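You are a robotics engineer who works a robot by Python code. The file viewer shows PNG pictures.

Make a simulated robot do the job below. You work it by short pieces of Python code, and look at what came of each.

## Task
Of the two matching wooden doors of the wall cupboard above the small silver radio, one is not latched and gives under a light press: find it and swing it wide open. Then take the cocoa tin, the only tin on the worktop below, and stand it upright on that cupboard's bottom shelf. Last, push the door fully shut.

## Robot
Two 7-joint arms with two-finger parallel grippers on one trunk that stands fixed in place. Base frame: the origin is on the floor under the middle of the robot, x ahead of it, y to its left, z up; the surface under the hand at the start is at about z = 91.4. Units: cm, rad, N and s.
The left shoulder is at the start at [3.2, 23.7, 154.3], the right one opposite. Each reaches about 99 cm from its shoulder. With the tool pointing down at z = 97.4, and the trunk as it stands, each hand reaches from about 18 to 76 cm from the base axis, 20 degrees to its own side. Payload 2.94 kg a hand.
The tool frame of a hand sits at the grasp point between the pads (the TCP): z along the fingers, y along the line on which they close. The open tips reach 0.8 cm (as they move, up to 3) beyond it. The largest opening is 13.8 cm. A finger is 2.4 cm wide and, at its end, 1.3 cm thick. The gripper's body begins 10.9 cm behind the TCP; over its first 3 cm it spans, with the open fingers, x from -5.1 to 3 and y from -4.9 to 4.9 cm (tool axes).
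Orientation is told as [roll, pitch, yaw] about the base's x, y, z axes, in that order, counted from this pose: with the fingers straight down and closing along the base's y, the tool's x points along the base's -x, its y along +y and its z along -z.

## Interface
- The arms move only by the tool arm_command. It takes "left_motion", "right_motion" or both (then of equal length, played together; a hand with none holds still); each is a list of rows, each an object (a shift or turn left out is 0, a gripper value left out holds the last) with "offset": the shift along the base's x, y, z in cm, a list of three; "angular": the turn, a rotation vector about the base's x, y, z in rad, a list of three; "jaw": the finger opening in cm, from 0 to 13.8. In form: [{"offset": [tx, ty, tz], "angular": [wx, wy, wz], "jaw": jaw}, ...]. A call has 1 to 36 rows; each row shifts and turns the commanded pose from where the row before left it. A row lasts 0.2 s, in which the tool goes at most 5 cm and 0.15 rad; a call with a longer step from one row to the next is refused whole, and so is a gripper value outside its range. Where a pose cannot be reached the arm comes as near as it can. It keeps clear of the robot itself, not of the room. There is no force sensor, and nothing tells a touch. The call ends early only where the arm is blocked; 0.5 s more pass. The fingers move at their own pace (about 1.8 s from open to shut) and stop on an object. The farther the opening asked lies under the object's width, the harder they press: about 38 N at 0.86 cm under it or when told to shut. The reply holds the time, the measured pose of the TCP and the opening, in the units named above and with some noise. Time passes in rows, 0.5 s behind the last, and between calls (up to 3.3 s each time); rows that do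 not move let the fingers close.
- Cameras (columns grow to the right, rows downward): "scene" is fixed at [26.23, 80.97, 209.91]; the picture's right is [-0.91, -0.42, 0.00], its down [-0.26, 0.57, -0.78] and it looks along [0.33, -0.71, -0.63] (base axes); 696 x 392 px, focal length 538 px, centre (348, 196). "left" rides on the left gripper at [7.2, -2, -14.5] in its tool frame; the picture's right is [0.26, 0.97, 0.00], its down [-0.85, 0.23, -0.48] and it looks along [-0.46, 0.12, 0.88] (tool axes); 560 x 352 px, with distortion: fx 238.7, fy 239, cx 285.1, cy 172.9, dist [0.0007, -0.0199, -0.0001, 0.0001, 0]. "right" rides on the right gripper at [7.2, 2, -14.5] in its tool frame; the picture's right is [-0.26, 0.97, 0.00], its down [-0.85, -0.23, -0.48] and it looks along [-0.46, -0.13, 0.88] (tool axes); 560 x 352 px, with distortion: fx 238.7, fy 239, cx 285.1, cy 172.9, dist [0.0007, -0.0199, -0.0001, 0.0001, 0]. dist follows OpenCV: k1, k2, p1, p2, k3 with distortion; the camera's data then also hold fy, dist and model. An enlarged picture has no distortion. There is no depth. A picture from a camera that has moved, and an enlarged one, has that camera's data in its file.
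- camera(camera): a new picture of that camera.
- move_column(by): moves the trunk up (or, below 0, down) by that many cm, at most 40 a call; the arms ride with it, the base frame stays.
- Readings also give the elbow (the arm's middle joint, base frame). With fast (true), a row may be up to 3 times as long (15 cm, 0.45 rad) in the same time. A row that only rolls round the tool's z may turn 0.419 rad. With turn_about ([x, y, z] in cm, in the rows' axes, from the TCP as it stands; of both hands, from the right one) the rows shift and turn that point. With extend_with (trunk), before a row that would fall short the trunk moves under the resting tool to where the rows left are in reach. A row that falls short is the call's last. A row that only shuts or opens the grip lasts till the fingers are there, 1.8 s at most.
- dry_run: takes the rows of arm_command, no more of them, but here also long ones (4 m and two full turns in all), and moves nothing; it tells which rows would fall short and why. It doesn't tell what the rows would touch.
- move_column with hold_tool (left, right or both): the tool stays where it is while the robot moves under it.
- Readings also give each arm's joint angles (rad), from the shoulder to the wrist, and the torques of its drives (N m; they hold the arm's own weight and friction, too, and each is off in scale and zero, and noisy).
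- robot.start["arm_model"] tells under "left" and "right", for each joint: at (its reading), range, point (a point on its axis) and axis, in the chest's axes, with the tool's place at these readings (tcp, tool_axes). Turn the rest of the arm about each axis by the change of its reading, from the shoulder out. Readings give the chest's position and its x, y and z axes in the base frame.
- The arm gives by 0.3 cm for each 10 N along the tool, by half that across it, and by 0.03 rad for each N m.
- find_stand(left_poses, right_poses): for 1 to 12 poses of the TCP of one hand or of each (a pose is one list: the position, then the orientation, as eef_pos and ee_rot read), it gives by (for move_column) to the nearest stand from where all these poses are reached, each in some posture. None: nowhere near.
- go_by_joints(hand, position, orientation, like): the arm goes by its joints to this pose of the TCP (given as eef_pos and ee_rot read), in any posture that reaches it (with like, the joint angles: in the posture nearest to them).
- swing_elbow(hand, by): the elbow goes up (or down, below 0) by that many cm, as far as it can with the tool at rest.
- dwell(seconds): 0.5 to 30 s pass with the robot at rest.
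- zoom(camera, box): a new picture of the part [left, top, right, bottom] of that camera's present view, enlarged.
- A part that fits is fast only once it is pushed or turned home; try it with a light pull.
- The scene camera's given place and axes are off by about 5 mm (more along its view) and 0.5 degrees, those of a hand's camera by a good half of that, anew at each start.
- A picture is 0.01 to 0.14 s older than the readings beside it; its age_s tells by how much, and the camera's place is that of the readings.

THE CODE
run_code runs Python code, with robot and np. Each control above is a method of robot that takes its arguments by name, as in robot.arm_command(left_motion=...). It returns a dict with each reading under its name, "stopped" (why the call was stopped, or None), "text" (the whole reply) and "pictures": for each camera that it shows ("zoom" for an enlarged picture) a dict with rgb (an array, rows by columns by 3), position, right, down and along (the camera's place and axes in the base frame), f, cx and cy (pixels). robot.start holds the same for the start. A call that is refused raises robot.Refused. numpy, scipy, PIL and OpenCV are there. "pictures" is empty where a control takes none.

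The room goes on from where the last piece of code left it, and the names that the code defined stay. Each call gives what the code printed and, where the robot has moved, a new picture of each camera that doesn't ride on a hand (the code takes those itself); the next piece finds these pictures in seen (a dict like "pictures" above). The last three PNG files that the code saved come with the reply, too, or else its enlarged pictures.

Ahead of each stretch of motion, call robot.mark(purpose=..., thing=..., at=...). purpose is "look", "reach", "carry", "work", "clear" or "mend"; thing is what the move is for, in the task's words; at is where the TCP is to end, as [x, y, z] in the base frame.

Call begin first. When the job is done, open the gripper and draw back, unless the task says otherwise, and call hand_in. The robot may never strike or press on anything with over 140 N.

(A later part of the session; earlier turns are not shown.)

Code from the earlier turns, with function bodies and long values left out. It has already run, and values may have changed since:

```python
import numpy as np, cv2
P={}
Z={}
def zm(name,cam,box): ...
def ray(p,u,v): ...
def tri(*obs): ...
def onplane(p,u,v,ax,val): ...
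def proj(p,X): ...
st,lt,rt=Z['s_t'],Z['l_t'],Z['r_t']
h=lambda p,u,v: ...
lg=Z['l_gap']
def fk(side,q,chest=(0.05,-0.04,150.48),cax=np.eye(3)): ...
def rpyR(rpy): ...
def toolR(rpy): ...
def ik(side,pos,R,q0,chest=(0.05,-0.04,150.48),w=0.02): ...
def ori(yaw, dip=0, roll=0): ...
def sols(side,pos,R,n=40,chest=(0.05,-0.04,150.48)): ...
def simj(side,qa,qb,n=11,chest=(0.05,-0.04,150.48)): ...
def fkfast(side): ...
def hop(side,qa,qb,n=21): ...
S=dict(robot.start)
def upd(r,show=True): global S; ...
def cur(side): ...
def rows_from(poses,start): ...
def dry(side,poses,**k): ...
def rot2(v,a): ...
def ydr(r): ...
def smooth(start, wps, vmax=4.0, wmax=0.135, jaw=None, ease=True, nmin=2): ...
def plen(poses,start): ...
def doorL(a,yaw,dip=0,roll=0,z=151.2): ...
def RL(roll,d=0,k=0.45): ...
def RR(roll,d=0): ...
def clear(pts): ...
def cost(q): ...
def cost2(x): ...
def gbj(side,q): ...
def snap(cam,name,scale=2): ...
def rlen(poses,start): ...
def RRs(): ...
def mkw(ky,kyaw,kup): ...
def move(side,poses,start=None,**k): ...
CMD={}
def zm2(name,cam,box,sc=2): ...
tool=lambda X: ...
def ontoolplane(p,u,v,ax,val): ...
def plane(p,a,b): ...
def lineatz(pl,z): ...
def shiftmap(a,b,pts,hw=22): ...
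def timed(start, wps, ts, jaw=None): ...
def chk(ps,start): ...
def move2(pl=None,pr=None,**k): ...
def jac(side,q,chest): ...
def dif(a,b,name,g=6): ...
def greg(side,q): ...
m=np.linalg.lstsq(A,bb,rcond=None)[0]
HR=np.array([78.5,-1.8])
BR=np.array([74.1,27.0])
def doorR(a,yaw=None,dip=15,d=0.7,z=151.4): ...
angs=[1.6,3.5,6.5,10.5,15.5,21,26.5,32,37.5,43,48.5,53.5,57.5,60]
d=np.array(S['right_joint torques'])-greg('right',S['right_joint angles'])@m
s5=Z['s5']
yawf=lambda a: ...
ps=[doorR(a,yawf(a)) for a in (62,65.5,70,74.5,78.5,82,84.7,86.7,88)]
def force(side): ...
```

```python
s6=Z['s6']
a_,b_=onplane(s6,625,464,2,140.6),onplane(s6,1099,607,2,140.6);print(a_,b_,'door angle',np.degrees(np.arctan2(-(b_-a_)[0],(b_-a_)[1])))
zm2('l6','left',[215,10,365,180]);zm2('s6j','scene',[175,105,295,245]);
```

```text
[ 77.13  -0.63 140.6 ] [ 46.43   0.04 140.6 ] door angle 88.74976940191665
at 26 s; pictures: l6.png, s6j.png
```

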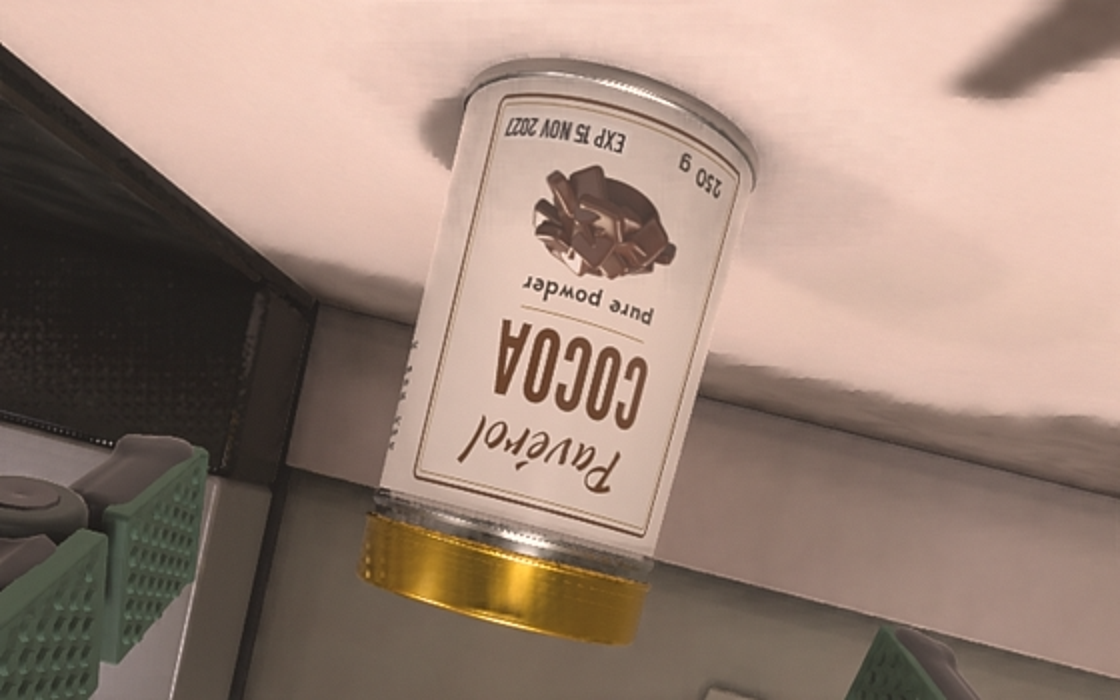

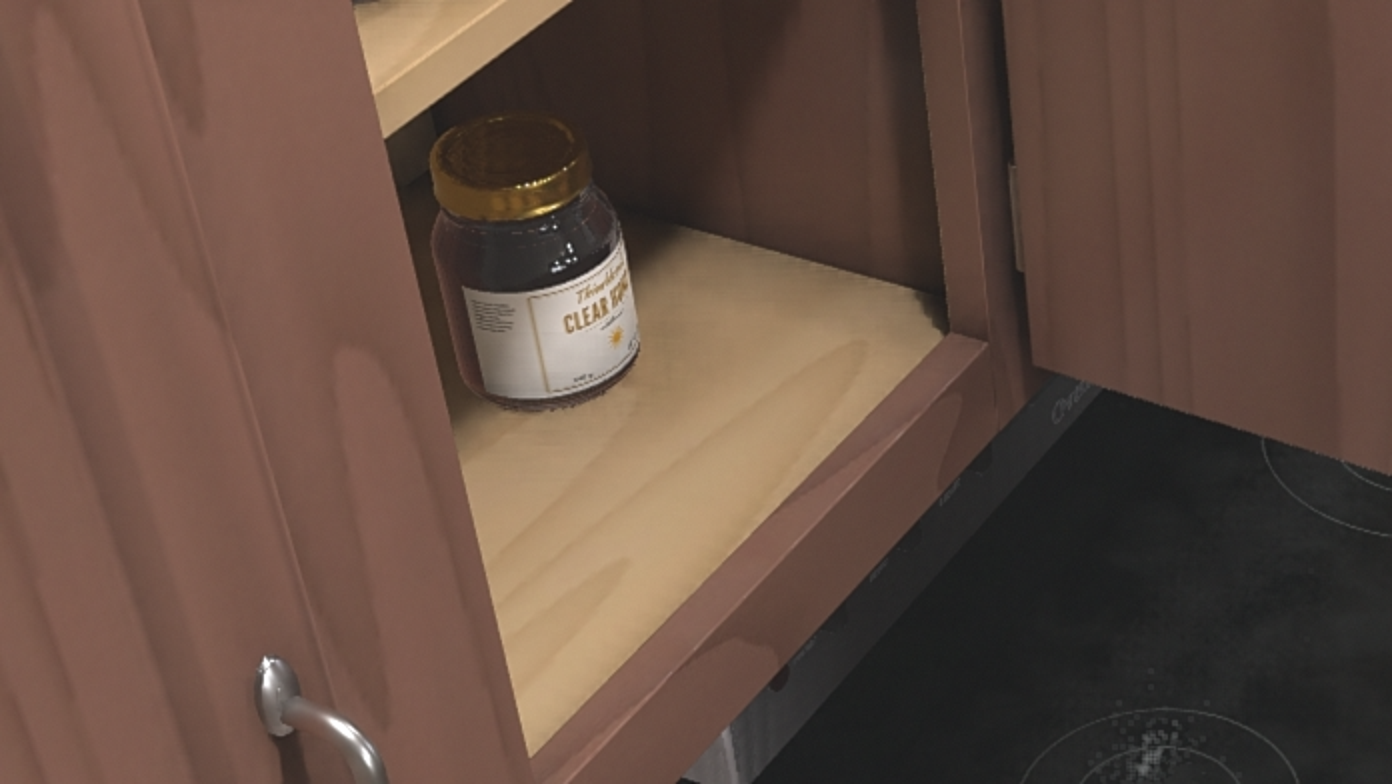

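```python
l6,s6j=Z['l6'],Z['s6j']
o,d1=ray(l6,431,260);_,d2=ray(l6,722,305)
def az(d): return np.arctan2(d[1],d[0])
a1=np.mean([az(ray(l6,*p_)[1]) for p_ in ((455,150),(417,320),(383,480))]);a2=np.mean([az(ray(l6,*p_)[1]) for p_ in ((745,205),(703,375),(660,535))])
print(np.degrees([a1,a2]),o)
for D in (7.4,7.6,7.8):
    dist=D/2/np.sin(abs(a2-a1)/2);print(D,(o[:2]+dist*np.array([np.cos((a1+a2)/2),np.sin((a1+a2)/2)])).round(2))
print('front base point',onplane(l6,622,66,2,91.4))
print('from l0 base',onplane(lt,309,128,2,91.4),'lid',onplane(lt,255,189,2,104.8),'scene lid',onplane(st,326,127,2,104.8),'r0 lid',onplane(rt,287,212,2,104.8))
print('lid front top',onplane(l6,495,622,0,70.1),'lid bottom',onplane(l6,510,553,0,70.1))
for z in (141.2,140.6):
    print(z,'jar base',onplane(s6j,553,343,2,z),'front',onplane(s6j,540,412,2,z),'wall',onplane(s6j,640,215,2,z),onplane(s6j,945,298,2,z),'rail inner',onplane(s6j,948,333,2,z),onplane(s6j,530,755,2,z),'rail outer',onplane(s6j,988,343,2,z))
```

```text
[-16.05851426   0.15877164] [ 46.93  18.6  101.93]
7.4 [72.91 14.97]
7.6 [73.61 14.87]
7.8 [74.31 14.78]
front base point [69.81 15.23 91.4 ]
from l0 base [74.02 14.37 91.4 ] lid [ 74.03  14.41 104.8 ] scene lid [ 73.43  14.98 104.8 ] r0 lid [ 74.7   14.95 104.8 ]
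lid front top [ 70.1   15.41 104.03] lid bottom [ 70.1   15.36 102.35]
141.2 jar base [ 94.39   6.74 141.2 ] front [ 92.12  10.64 141.2 ] wall [ 96.63  -2.27 141.2 ] [ 82.07  -2.41 141.2 ] rail inner [ 80.73  -0.37 141.2 ] [ 80.93  26.27 141.2 ] rail outer [ 78.97  -0.45 141.2 ]
140.6 jar base [ 94.98   6.1  140.6 ] front [ 92.69  10.03 140.6 ] wall [ 97.25  -2.99 140.6 ] [ 82.56  -3.13 140.6 ] rail inner [ 81.21  -1.08 140.6 ] [ 81.41  25.79 140.6 ] rail outer [ 79.43  -1.16 140.6 ]
at 26 s; pictures: none, as the robot has not moved
```

```python
CMD['left']=(np.array([63.0,17.32,103.75]),CMD['left'][1])
G=np.array([72.9,15.0,98.8]);oG=ori(-12,22)
psL=timed(CMD['left'],[([64.2,17.0,102.7],ori(-12,20.3)),([69.5,15.75,99.6],ori(-12,21.7)),(G,oG)],[1,4,7],jaw=lambda i:12.0 if i<6 else 10.5)
psL+=[[G,oG,6.9]]*4
PL=np.array([85.9,15.3,148.4]);oP=ori(-6,22)
carry=[([72.3,15.1,102],oG),([68.5,15.8,118],ori(-10,22)),([67.5,16.5,138],ori(-8,22)),([69,17,150],oP),([78,16.1,150.6],oP),(PL+[0,0,1.5],oP),(PL,oP),([68,17.2,152],oP)]
t=robot.dry_run(left_motion=rows_from(psL+carry,CMD['left']))['text'];print(t)
if t.startswith('every'):
    psR=[[CMD['right'][0],CMD['right'][1],2.6]]*len(psL)
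    robot.mark(purpose='reach',thing='cocoa tin',at=G.tolist())
    r=move2(psL,psR)
    snap('left','l7');zm2('s7','scene',[235,290,405,392]);snap('right','r7')
```

```text
every row is in reach
stopped None t 30.1
left [72.88, 14.84, 98.57] [-0.004, -1.19, -0.205] 7.75 q [0.274, -0.08, -0.115, 1.187, -0.063, -0.265, 0.03] el [14.97, 20.67, 115.44]
right [49.17, -5.96, 151.37] [-0.016, -1.311, 1.239] 2.56 q [2.124, 1.482, -1.927, 2.192, -2.847, -0.258, -1.508] el [18.88, -53.54, 171.21]
chest [0.06, -0.01, 150.42]
left aim [72.9 15.  98.8] err [-0.02 -0.16 -0.23] ang err [-0.002 -0.003  0.001] tq [15.45, -2.13, -2.13, 10.25, -1.1, 1.86, -0.02]
right aim [ 49.32  -5.85 151.4 ] err [-0.15 -0.11 -0.03] ang err [ 0.001 -0.005  0.002] tq [16.93, -1.41, 7.31, -2.88, 0.51, 0.19, -0.05]
at 30 s; pictures: scene, l7.png, s7.png, r7.png
```

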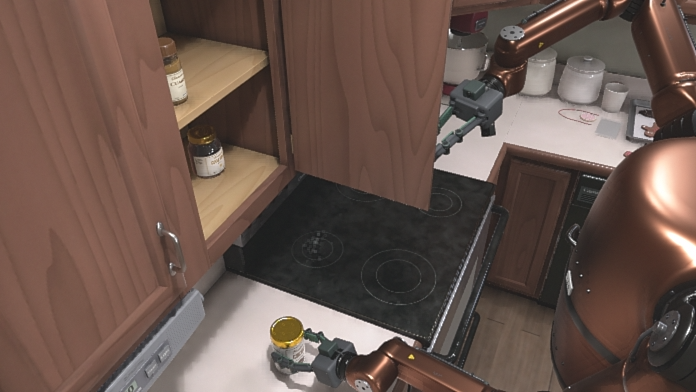

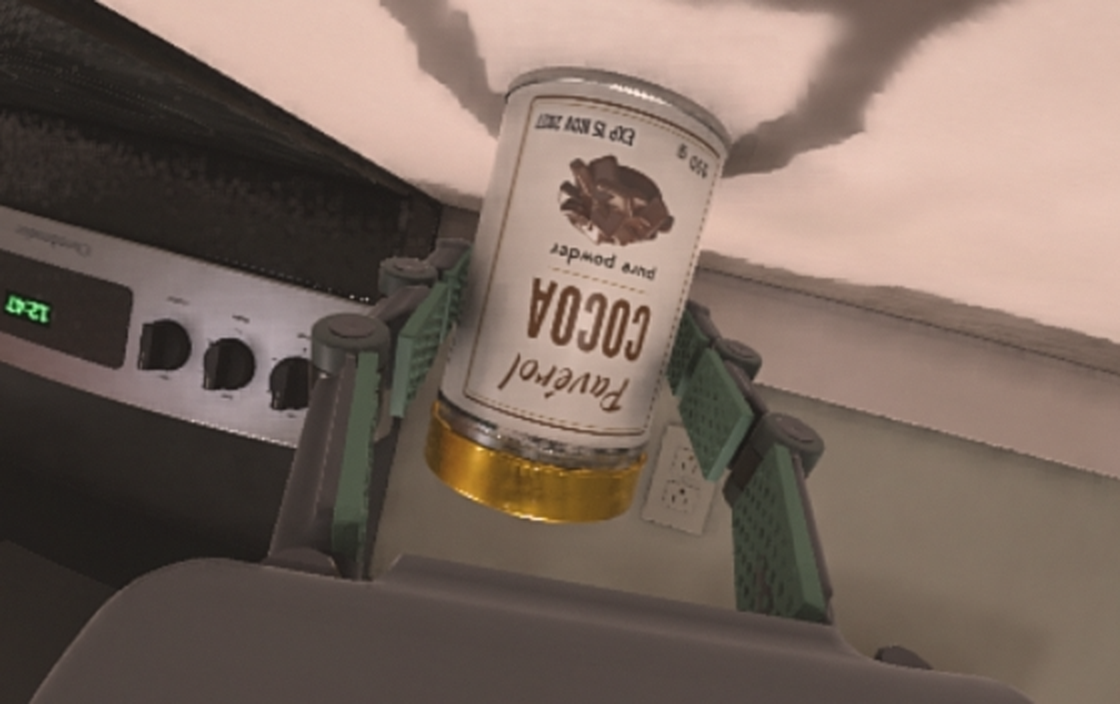

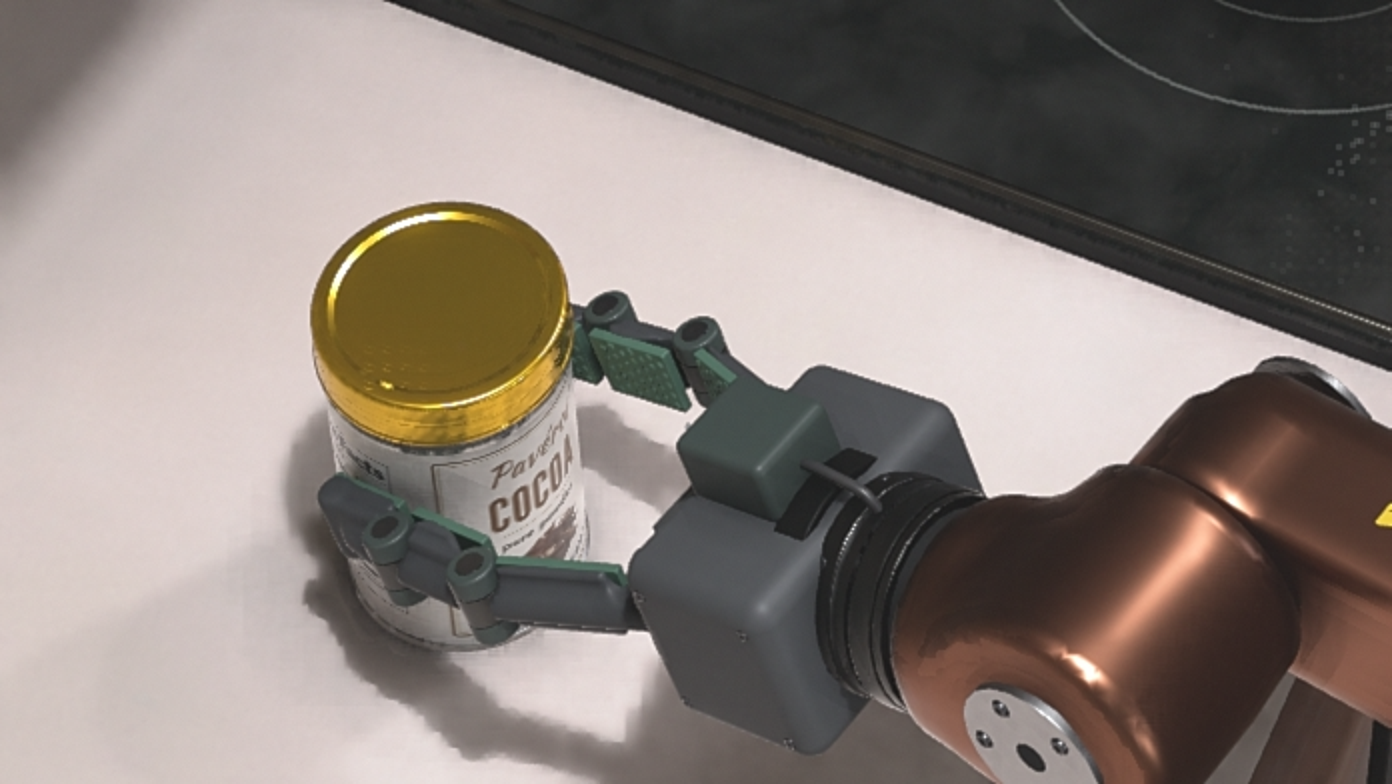

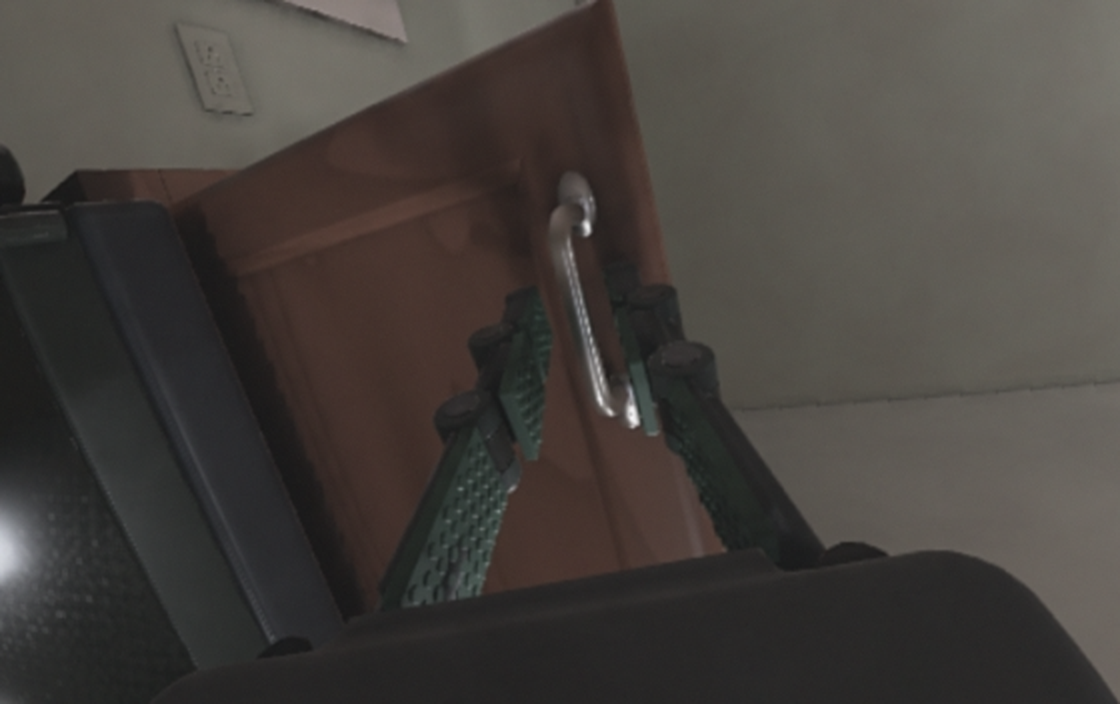

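```python
zm2('l7z','left',[180,20,420,270])
PRE=np.array([71.5,16.8,151.3])
psL=timed(CMD['left'],[([72.85,15.02,99.8],oG),([72,15.2,104.5],ori(-11.8,22)),([68.8,16,122],ori(-10,22)),([68,16.8,141],ori(-7.5,22)),([69,17,149.5],ori(-6.2,22)),(PRE,oP)],[1,3,8,13,16,18])
print(chk(psL,CMD['left']))
t=robot.dry_run(left_motion=rows_from(psL+carry[4:],CMD['left']))['text'];print(t)
if t.startswith('every'):
    robot.mark(purpose='carry',thing='cocoa tin',at=PL.tolist())
    r=move2(psL);force('left')
    snap('left','l8');zm2('l8z','left',[180,20,420,270]);zm2('s8','scene',[150,90,400,290])
```

```text
(np.float64(3.99), np.float64(0.009), 18)
every row is in reach
stopped None t 34.2
left [71.33, 16.89, 151.28] [-0.004, -1.19, -0.104] 7.75 q [0.881, 0.01, -0.024, 1.974, -0.073, -1.632, 0.164] el [33.45, 20.35, 128.45]
right [49.17, -5.97, 151.37] [-0.016, -1.311, 1.239] 2.56 q [2.124, 1.482, -1.927, 2.192, -2.847, -0.258, -1.508] el [18.88, -53.54, 171.21]
chest [0.06, -0.01, 150.4]
left aim [ 71.5  16.8 151.3] err [-0.17  0.09 -0.02] ang err [-0.002 -0.003 -0.003] tq [22.27, 2.91, 0.24, 6.19, -0.74, 2.32, -0.04]
left res [ 0.1   0.78 -0.48  0.58 -0.31  1.13 -0.04] F [0.7 0.4 1.1] fk [ 71.16  16.8  151.39]
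at 34 s; pictures: scene, l8.png, l8z.png, s8.png
```

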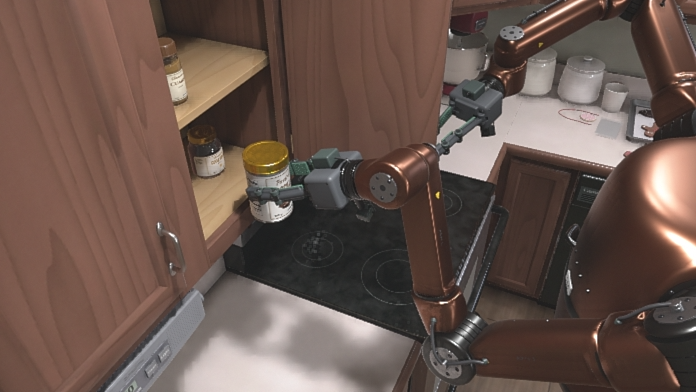

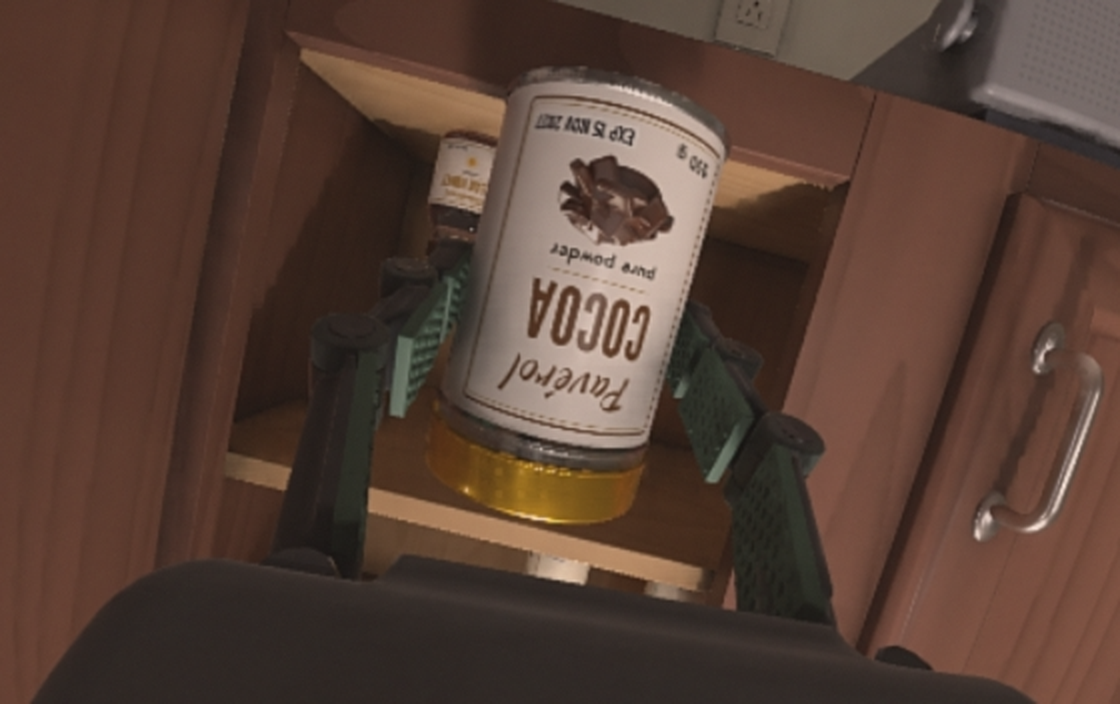

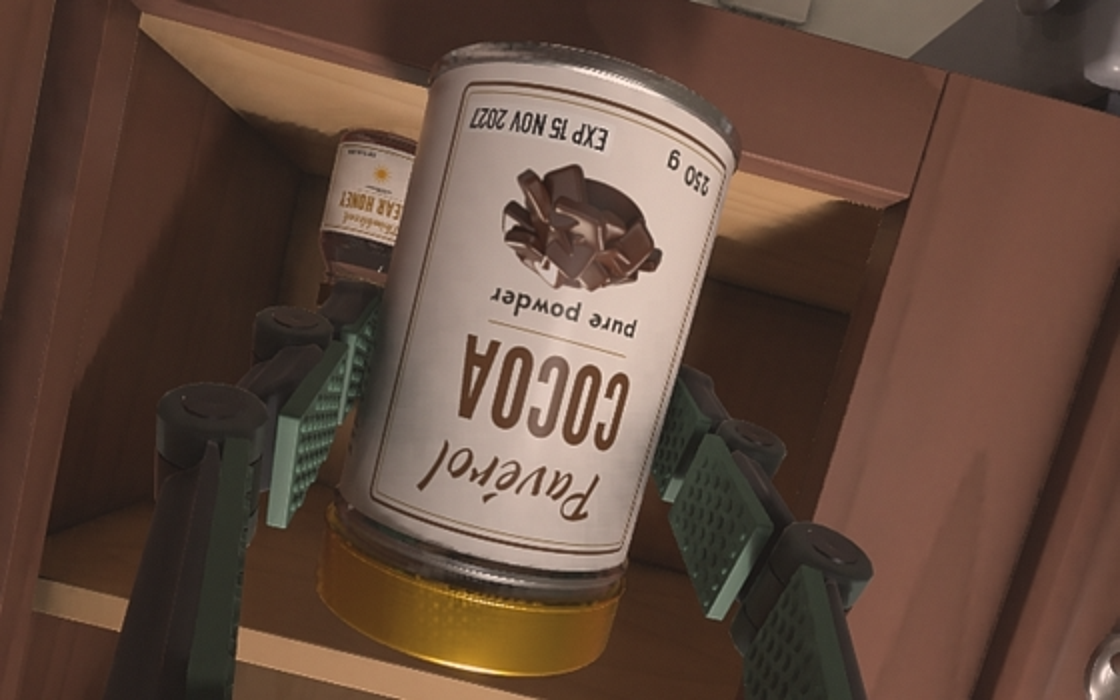

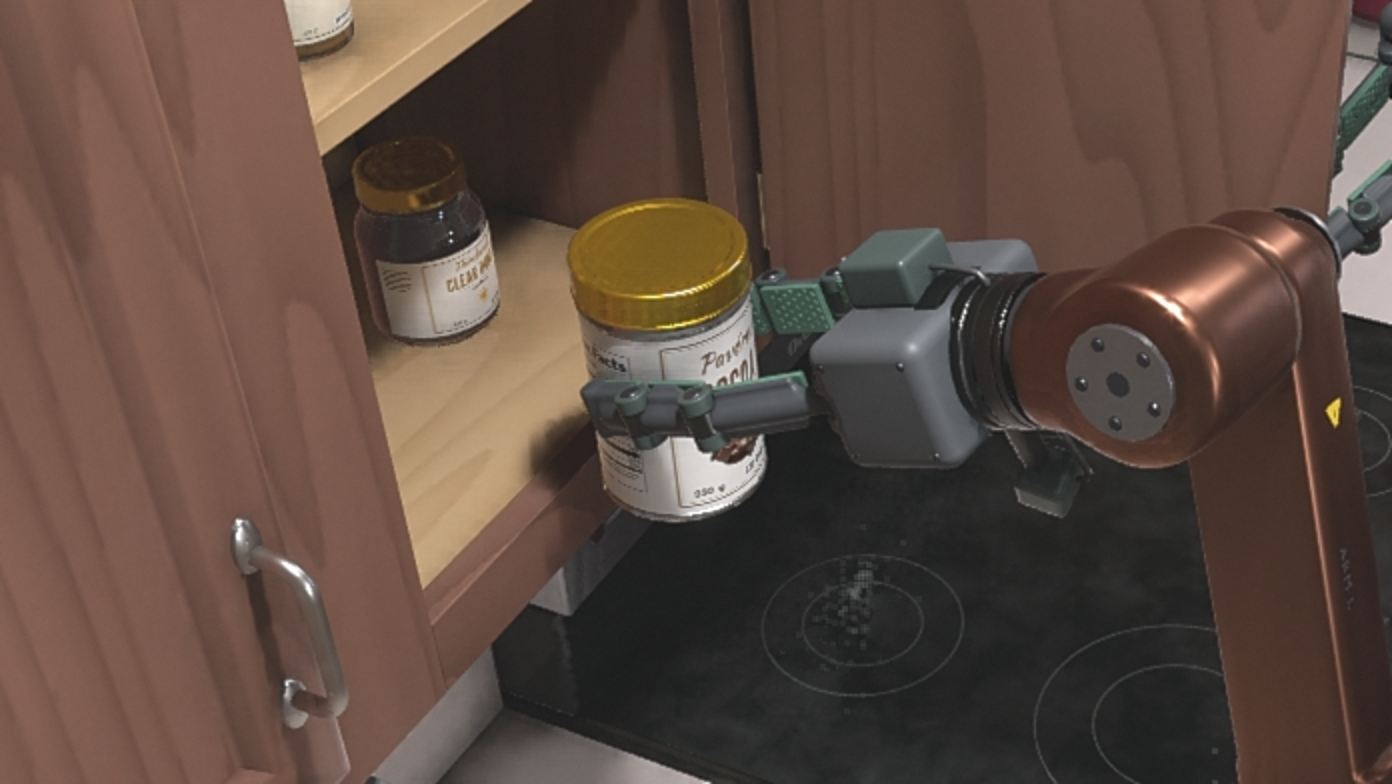

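```python
l8,l8z,s8=P['l8'],Z['l8z'],Z['s8']
print('rail top front, left end',tri((l8z,909,195),(s8,432,625)),onplane(l8z,909,195,0,79.4))
print('rail top front, right end',tri(h(l8,287,32),(s6j,988,343)),onplane(*h(l8,287,32),0,79.4))
print('rail top inner right',tri((l8z,141,14),(s6j,948,333)))
print('rail bottom left',tri((l8z,947,73),(lg,191,71)),onplane(l8z,947,73,0,79.4))
# shelf / side wall junction: a line along x, seen by both cameras
def lineatx(pl,x):
    A=np.array([n[1:] for n,o in pl]);b=np.array([n@o-n[0]*x for n,o in pl]);return np.linalg.lstsq(A,b,rcond=None)[0].round(2)
print('junction y,z',lineatx([plane(l8z,(142,28),(230,109)),plane(s6j,(700,231),(900,286))],88))
print('jar front base',onplane(l8z,372,130,0,90.8),onplane(l8z,372,130,0,91.3))
print('upper shelf lower edge',onplane(l8z,33,610,0,81.3),onplane(l8z,36,577,0,81.3))
# tin's bottom edge in the hand frame at the pick-up, as a check of the camera
l7z=Z['l7z'];print('tin front base at pick-up',onplane(l7z,600,53,0,69.95),' now',onplane(l8z,600,53,0,68.4))
print('fk z at grasp',fk('left',np.array([0.274,-0.08,-0.115,1.187,-0.063,-0.265,0.03]))[0])
zm2('l8c','left',[130,5,250,80]);zm2('l8d','left',[350,50,450,140])
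```

```text
rail top front, left end (array([ 78.98,  28.2 , 141.21]), [0.03, 0.03]) [ 79.4   28.43 141.03]
rail top front, right end (array([ 78.76,   0.13, 141.39]), [0.24, 0.24]) [ 79.4   -0.1  141.01]
rail top inner right (array([ 80.6 ,  -0.05, 141.33]), [0.11, 0.11])
rail bottom left (array([ 79.1 ,  28.22, 137.04]), [0.11, 0.11]) [ 79.4   28.46 136.77]
junction y,z [ -4.83 139.17]
jar front base [ 90.8    6.14 140.4 ] [ 91.3    5.99 140.26]
upper shelf lower edge [ 81.3   -0.34 164.77] [ 81.3   -0.46 163.37]
tin front base at pick-up [69.95 14.74 91.5 ]  now [ 68.4   16.58 144.07]
fk z at grasp [72.92634905 14.8775687  98.81228996]
at 34 s; pictures: l8c.png, l8d.png
```

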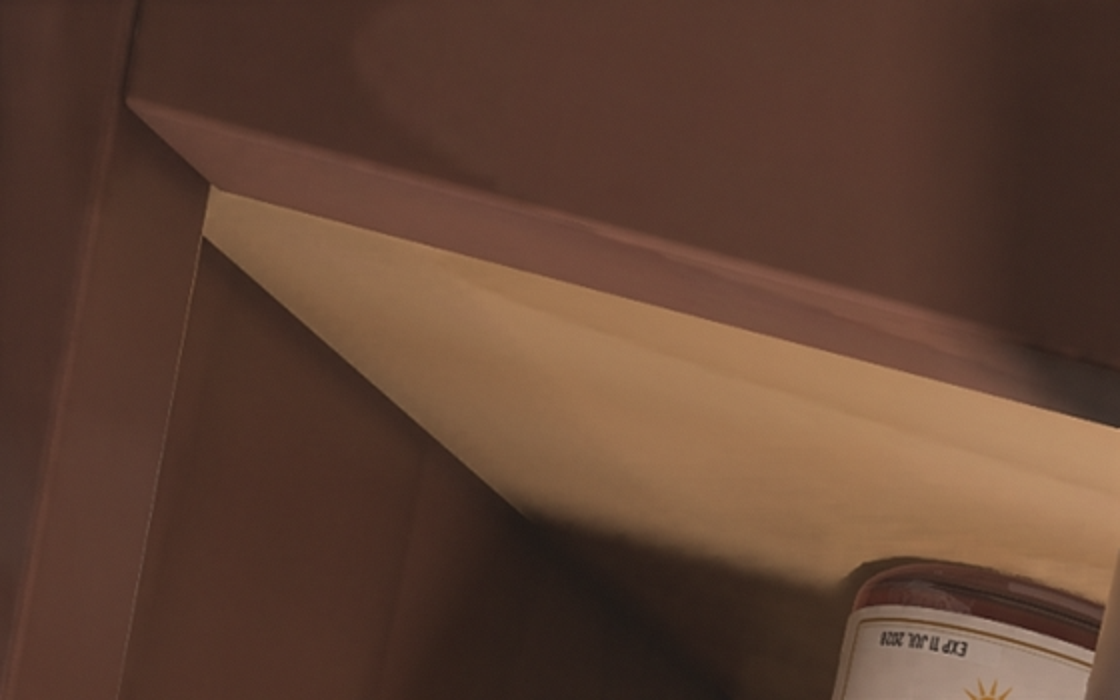

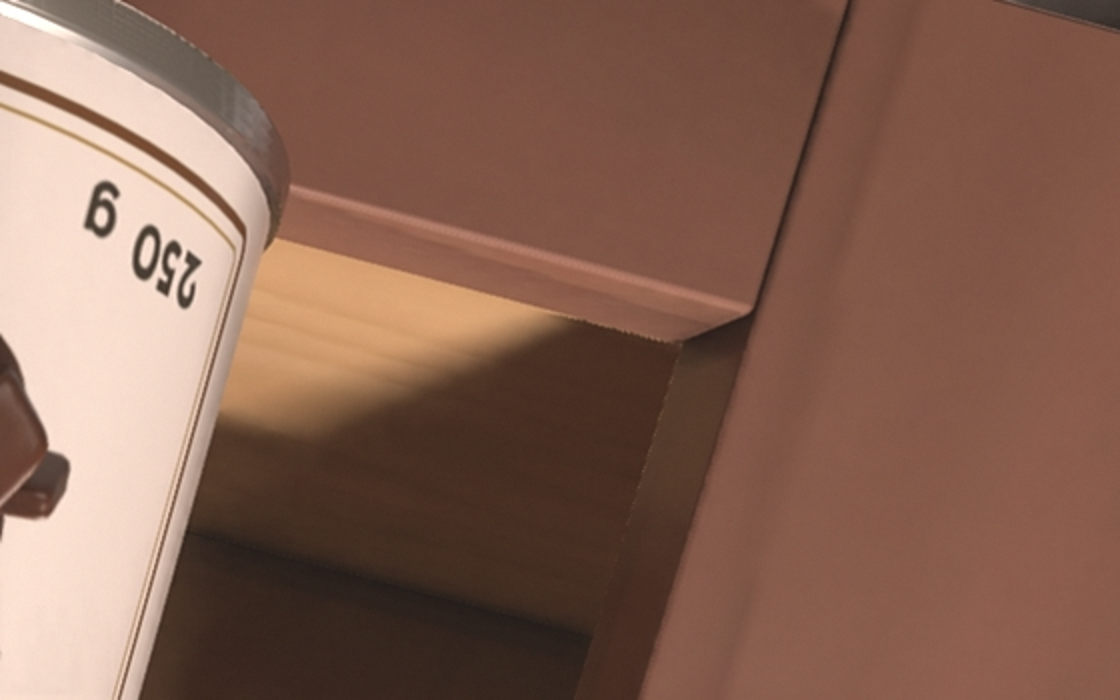

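```python
l8c,l8d=Z['l8c'],Z['l8d']
X,e=tri((l8z,381,175),(s6j,617,338));print('sun',X,e)
for x in (X[0],X[0]+0.5,X[0]+1): print('jar foot',onplane(l8c,925,560,0,x))
for x in (107,108.5,110): print('back edge',onplane(l8d,390,584,0,x))
for y in (-2.6,-3.2): print('junction',onplane(l8c,204,236,1,y),onplane(l8c,520,511,1,y))
# the back wall: outlet seen from two places
print('outlet corner',tri(h(l8,716,44),h(P['l4'],651,353)),tri(h(l8,716,44),h(P['l4'],631,433)))
print('wall/worktop',onplane(*h(P['l4'],1075,318),2,91.4),onplane(*h(P['l4'],462,168),2,91.4))
zm2('l8e','left',[205,55,260,130]);zm2('s8e','scene',[180,120,235,185]);
```

```text
sun [ 91.     6.98 142.51] [0.09, 0.09]
jar foot [ 91.     5.56 140.36]
jar foot [ 91.5    5.41 140.22]
jar foot [ 92.     5.26 140.09]
back edge [107.    34.46 140.33]
back edge [108.5   34.98 140.05]
back edge [110.    35.49 139.77]
junction [ 84.75  -2.6  140.38] [ 94.46  -2.6  140.35]
junction [ 85.68  -3.2  140.07] [ 95.69  -3.2  140.04]
outlet corner (array([126.61,  26.46, 110.34]), [0.96, 0.96]) (array([109.88,  24.61, 119.67]), [0.27, 0.27])
wall/worktop [108.46  71.24  91.4 ] [109.11  -5.83  91.4 ]
at 34 s; pictures: l8e.png, s8e.png
```

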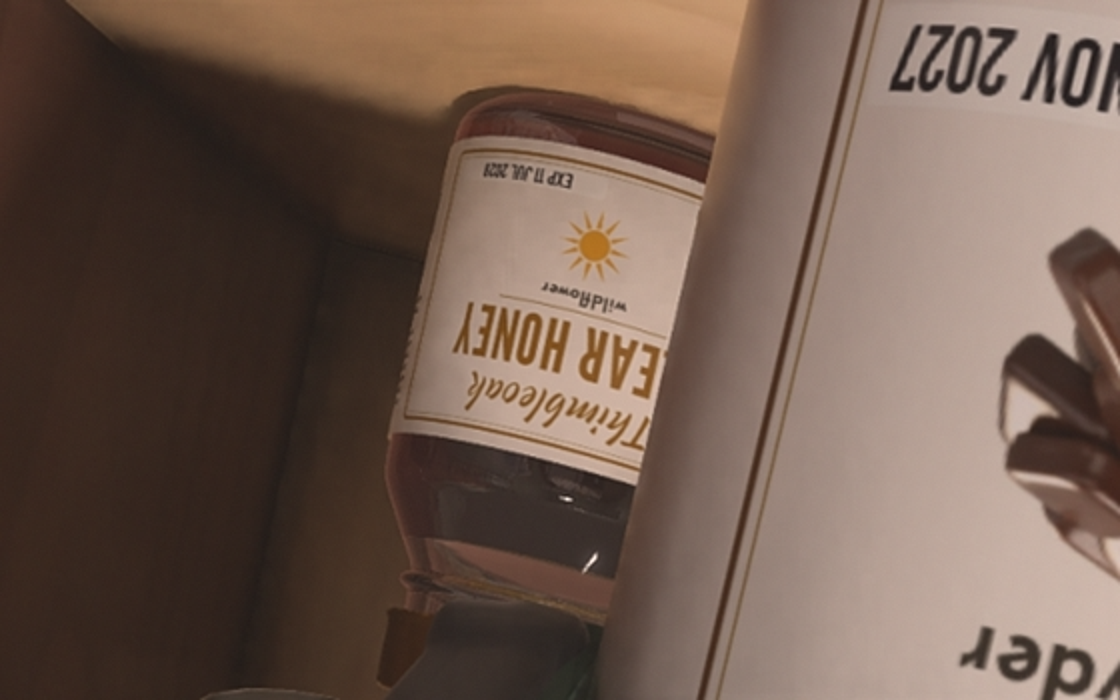

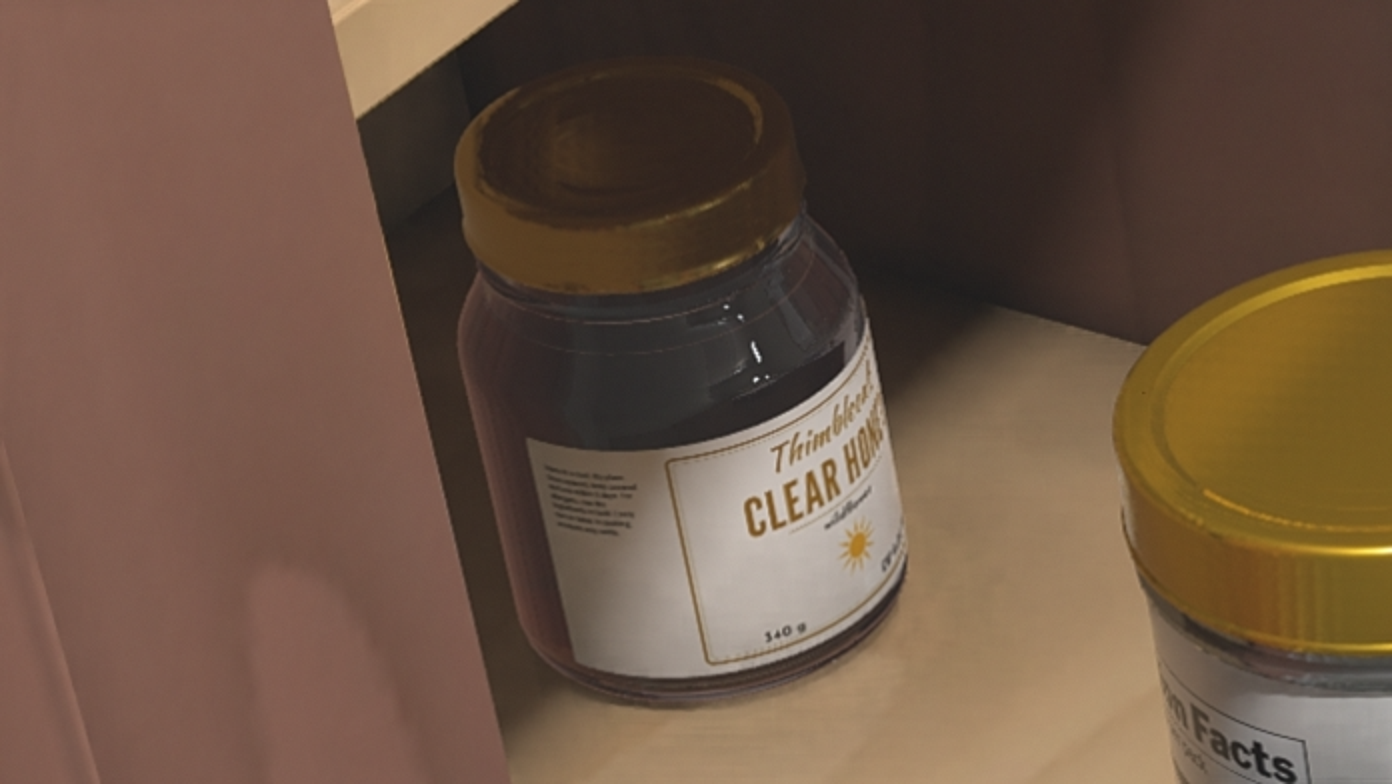

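```python
PL=np.array([86.5,15.7,147.4])
psL=timed(CMD['left'],[([73,16.7,151.2],oP),([81.5,16.1,150.7],oP),([85.6,15.75,149.9],oP),([86.5,15.7,148.6],oP),([86.5,15.7,147.8],oP),(PL,oP)],[1,4,6,8,10,12])
print(chk(psL,CMD['left']))
robot.mark(purpose='carry',thing='cocoa tin',at=PL.tolist())
r=move2(psL);force('left')
zm2('l9z','left',[180,20,420,270]);zm2('s9','scene',[150,110,330,260]);
print(shiftmap(Z['l8z'],Z['l9z'],{'label':onplane(l8z,590,230,0,68.4),'top':onplane(l8z,520,480,0,68.4)},hw=40))
```

```text
(np.float64(3.17), np.float64(0.0), 12)
stopped None t 37.6
left [86.33, 15.9, 147.47] [-0.002, -1.186, -0.104] 7.75 q [1.023, 0.066, 0.002, 1.408, -0.024, -1.206, 0.202] el [36.52, 21.46, 133.29]
right [49.19, -5.95, 151.36] [-0.016, -1.311, 1.239] 2.56 q [2.124, 1.482, -1.927, 2.192, -2.847, -0.258, -1.508] el [18.88, -53.54, 171.21]
chest [0.08, -0.0, 150.4]
left aim [ 86.5  15.7 147.4] err [-0.17  0.2   0.07] ang err [-0.001  0.001 -0.001] tq [26.97, 4.28, 0.14, 9.02, -1.25, 2.13, -0.03]
left res [ 0.36  0.23 -0.94  0.68 -0.52  0.95 -0.03] F [ 0.3 -0.3  0.9] fk [ 86.26  15.8  147.61]
{'label': (-0.006, np.float64(0.04), np.float64(-0.05), 1.0), 'top': (-0.0, np.float64(0.0), np.float64(0.0), 1.0)}
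at 38 s; pictures: scene, l9z.png, s9.png
```

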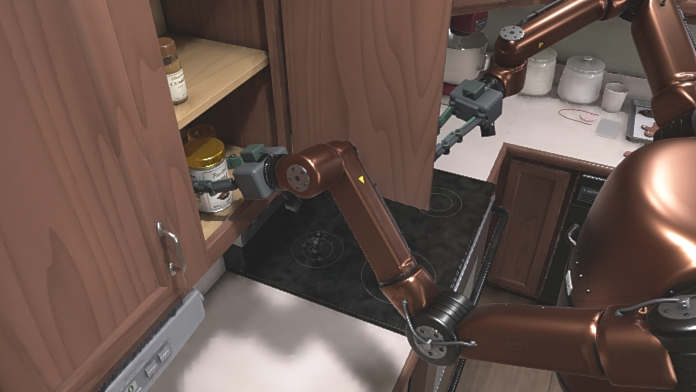

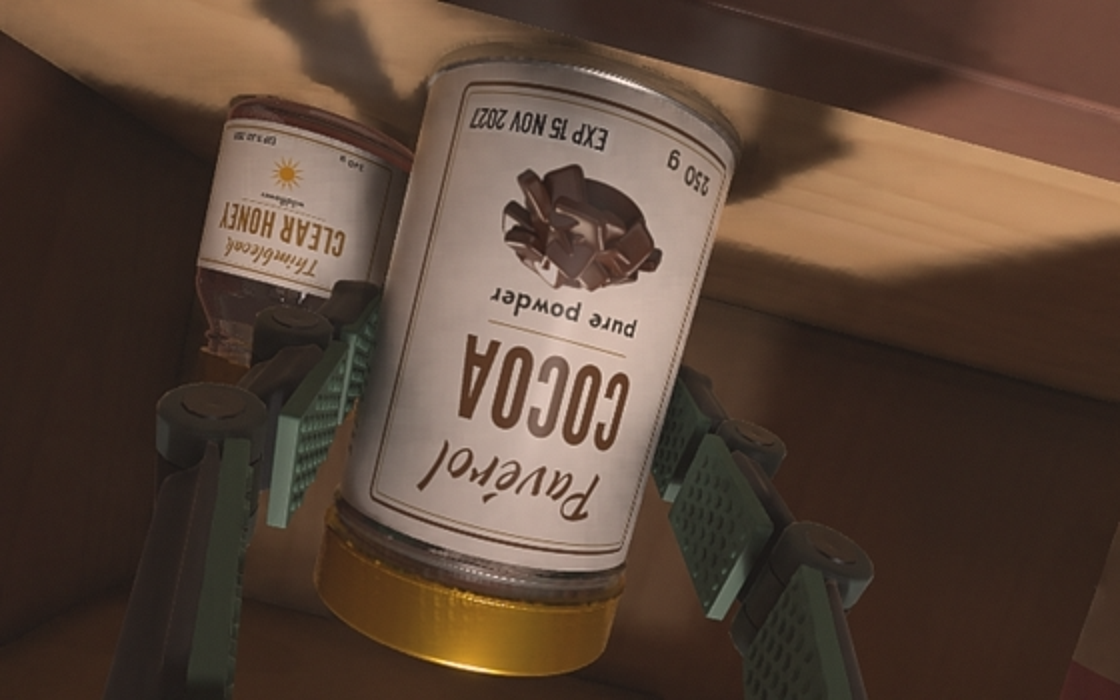

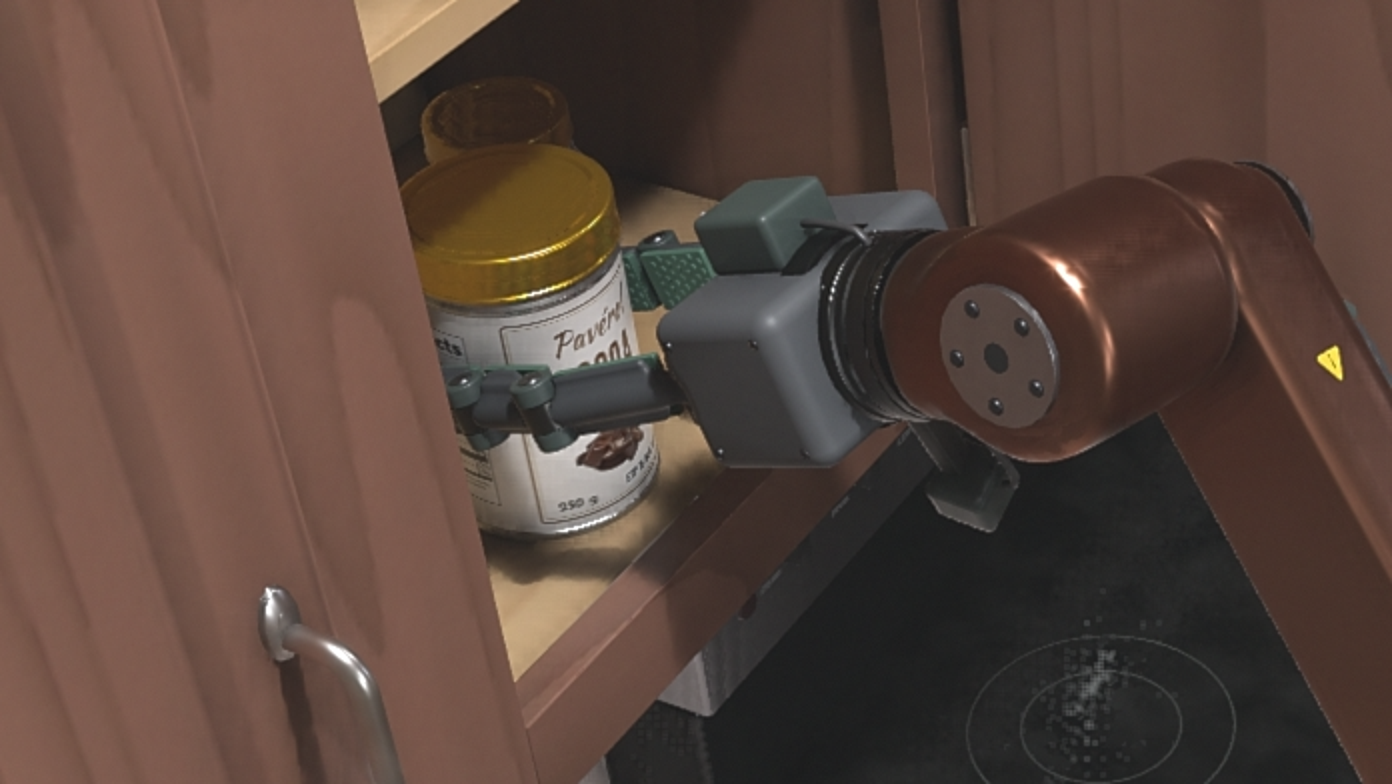

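```python
l9z=Z['l9z']
print('sun',tri((l9z,286,173),(l8z,381,175),(Z['s8e'],856,543)))
print('junction',onplane(l9z,0,30,1,-3.2),'back edge',onplane(l9z,900,347,0,109),onplane(l9z,1100,399,0,109))
robot.mark(purpose='carry',thing='cocoa tin',at=[86.5,15.7,147.1])
r=move2([[np.array([86.5,15.7,147.1]),oP,None]]);force('left')
zm2('l10z','left',[180,20,420,270]);zm2('s10','scene',[185,170,255,235]);
print(shiftmap(Z['l9z'],Z['l10z'],{'label':onplane(l9z,590,230,0,83.4),'top':onplane(l9z,520,480,0,83.4),'sun':onplane(l9z,286,173,0,91.3)},hw=30))
```

```text
sun (array([ 91.05,   6.96, 142.51]), [0.03, 0.11, 0.13])
junction [ 92.13  -3.2  140.21] back edge [109.    36.43 140.1 ] [109.    48.58 140.15]
stopped None t 38.0
left [86.31, 15.89, 147.46] [0.0, -1.188, -0.106] 7.75 q [1.021, 0.065, 0.002, 1.41, -0.026, -1.204, 0.204] el [36.48, 21.11, 133.4]
right [49.18, -5.94, 151.37] [-0.016, -1.311, 1.239] 2.56 q [2.124, 1.482, -1.927, 2.192, -2.847, -0.258, -1.508] el [18.88, -53.54, 171.21]
chest [0.07, 0.01, 150.4]
left aim [ 86.5  15.7 147.1] err [-0.19  0.19  0.36] ang err [-0.    -0.001 -0.001] tq [26.3, 3.87, -0.1, 8.64, -0.89, 1.66, 0.04]
left res [-0.29 -0.16 -1.17  0.3  -0.16  0.48  0.04] F [-0.7 -0.6 -0.1] fk [ 86.23  15.8  147.6 ]
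{'label': (0.001, np.float64(-0.0), np.float64(0.01), 1.0), 'top': (-0.002, np.float64(0.0), np.float64(0.01), 1.0), 'sun': (0.015, np.float64(0.13), np.float64(0.16), 0.98)}
at 38 s; pictures: scene, l10z.png, s10.png
```

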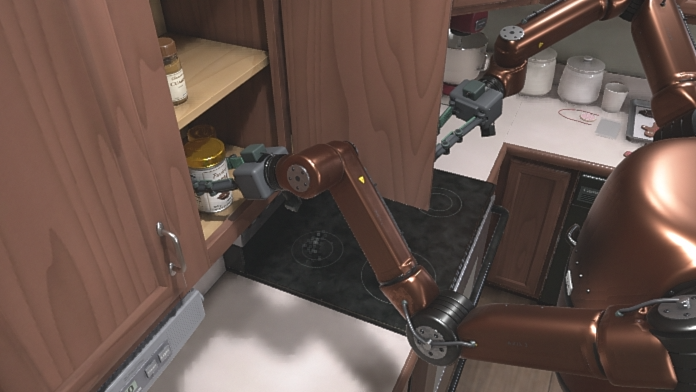

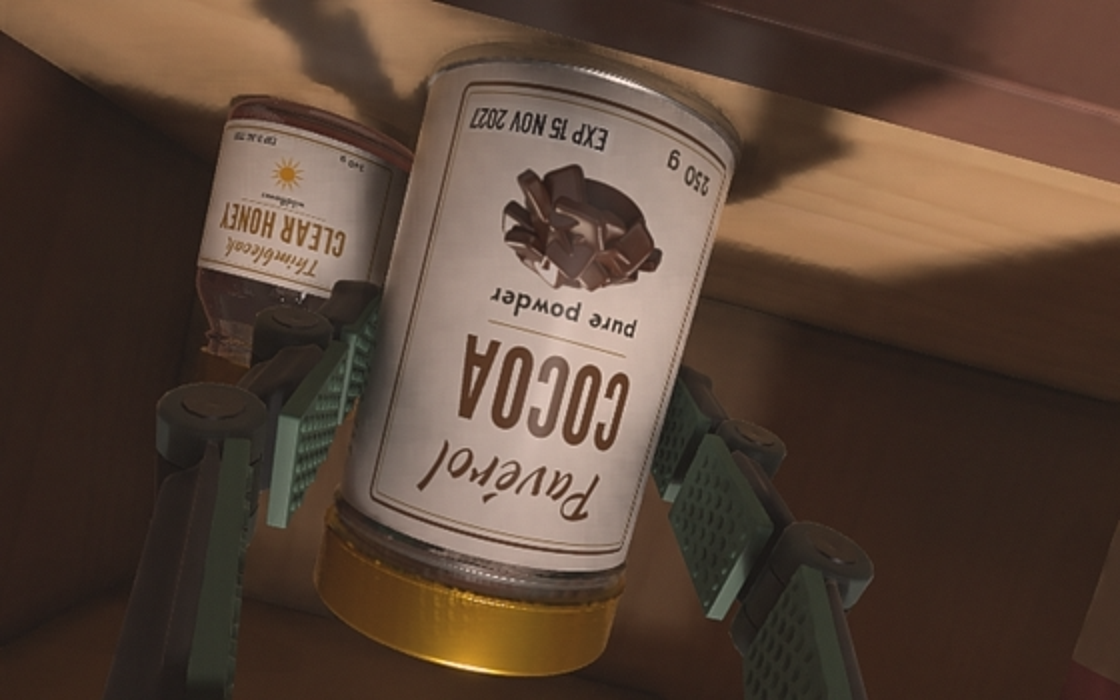

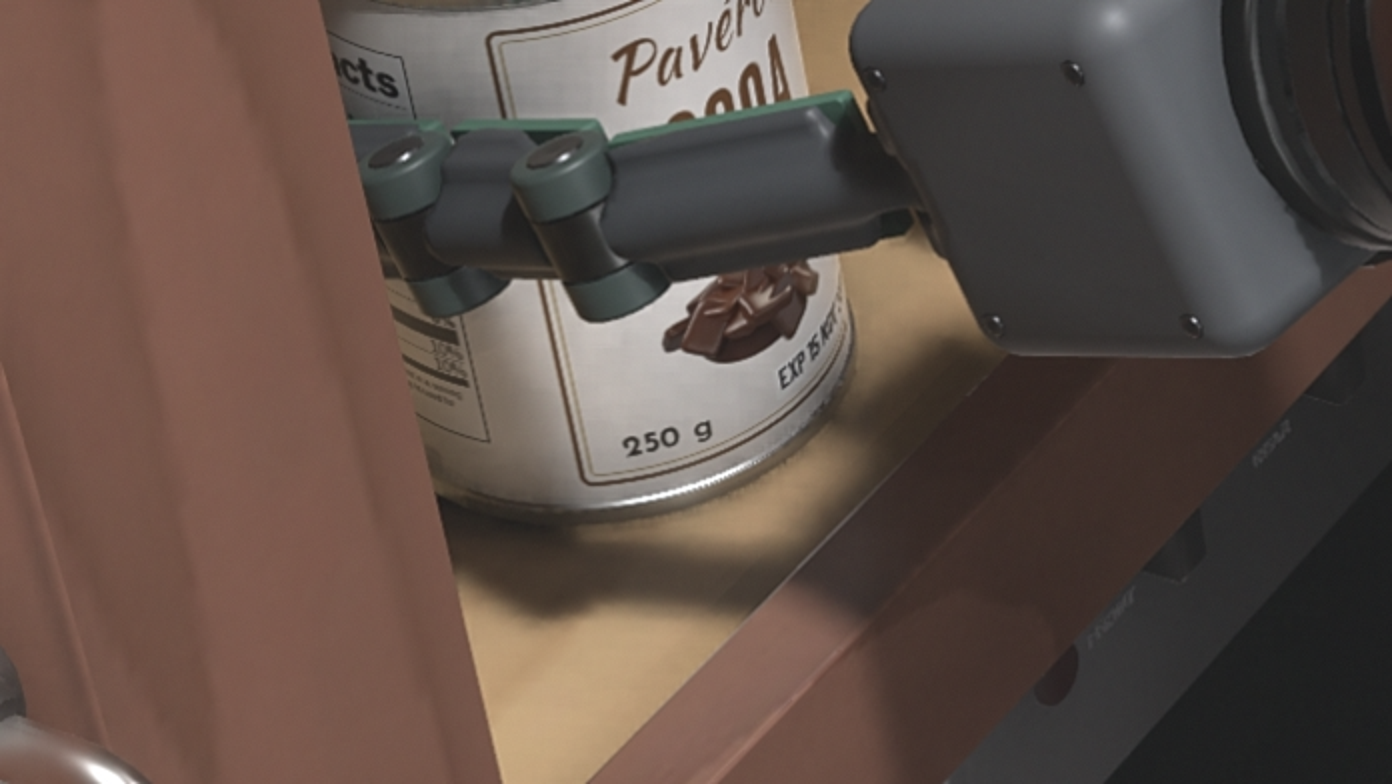

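```python
p0=CMD['left'][0];PARK=np.array([62,46,144]);oK=ori(6,18)
st_=(p0+[0,0,0.3],oP)
psL=[[p0+[0,0,0.15],oP,10.8],[st_[0],oP,10.8],[st_[0],oP,10.8]]+timed(st_,[([85.3,15.83,147.6],oP),([77,16.7,148.8],oP),([68.5,20.5,149],ori(-4,21.5)),([63.5,34,146.5],ori(2,19.5)),([62.1,44.6,144.3],ori(5.6,18.2)),(PARK,oK)],[1,4,7,11,14,15],jaw=10.8)
print(chk(psL,CMD['left']))
def closeR(a):
    yaw=np.interp(a,[0,60,88],[0,36.67,70]);phi=np.radians(a-yaw)
    s_=(2.8-2.0*np.sin(phi))/np.cos(phi)
    return doorR(a,yaw,d=2.5-s_)
cl=[closeR(a) for a in (86,80,72,64,56,48,40,30,20,10,0)]
t=robot.dry_run(left_motion=rows_from(psL,CMD['left'])+[{'offset':[0,0,0]}]*len(cl),right_motion=[{'offset':[0,0,0]}]*len(psL)+rows_from(cl,CMD['right']))['text'];print(t)
if not t.startswith('left'):
    robot.mark(purpose='clear',thing='cocoa tin',at=PARK.tolist())
    r=move2(psL)
    zm2('s11','scene',[150,90,330,260]);snap('left','l11')
```

```text
(np.float64(4.1), np.float64(0.031), 18)
every row is in reach
stopped None t 42.8
left [61.7, 45.96, 144.04] [-0.005, -1.255, 0.104] 10.75 q [0.522, 0.236, 0.428, 2.243, 0.232, -1.553, -0.056] el [24.28, 32.84, 120.91]
right [49.14, -5.94, 151.38] [-0.019, -1.312, 1.241] 2.56 q [2.121, 1.482, -1.925, 2.192, -2.847, -0.258, -1.511] el [18.88, -53.54, 171.21]
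chest [-0.06, -0.07, 150.57]
left aim [ 62.  46. 144.] err [-0.3  -0.04  0.04] ang err [-0.002  0.001 -0.005] tq [16.03, 6.7, -0.48, 5.58, -0.35, 1.51, 0.03]
at 43 s; pictures: scene, s11.png, l11.png
```

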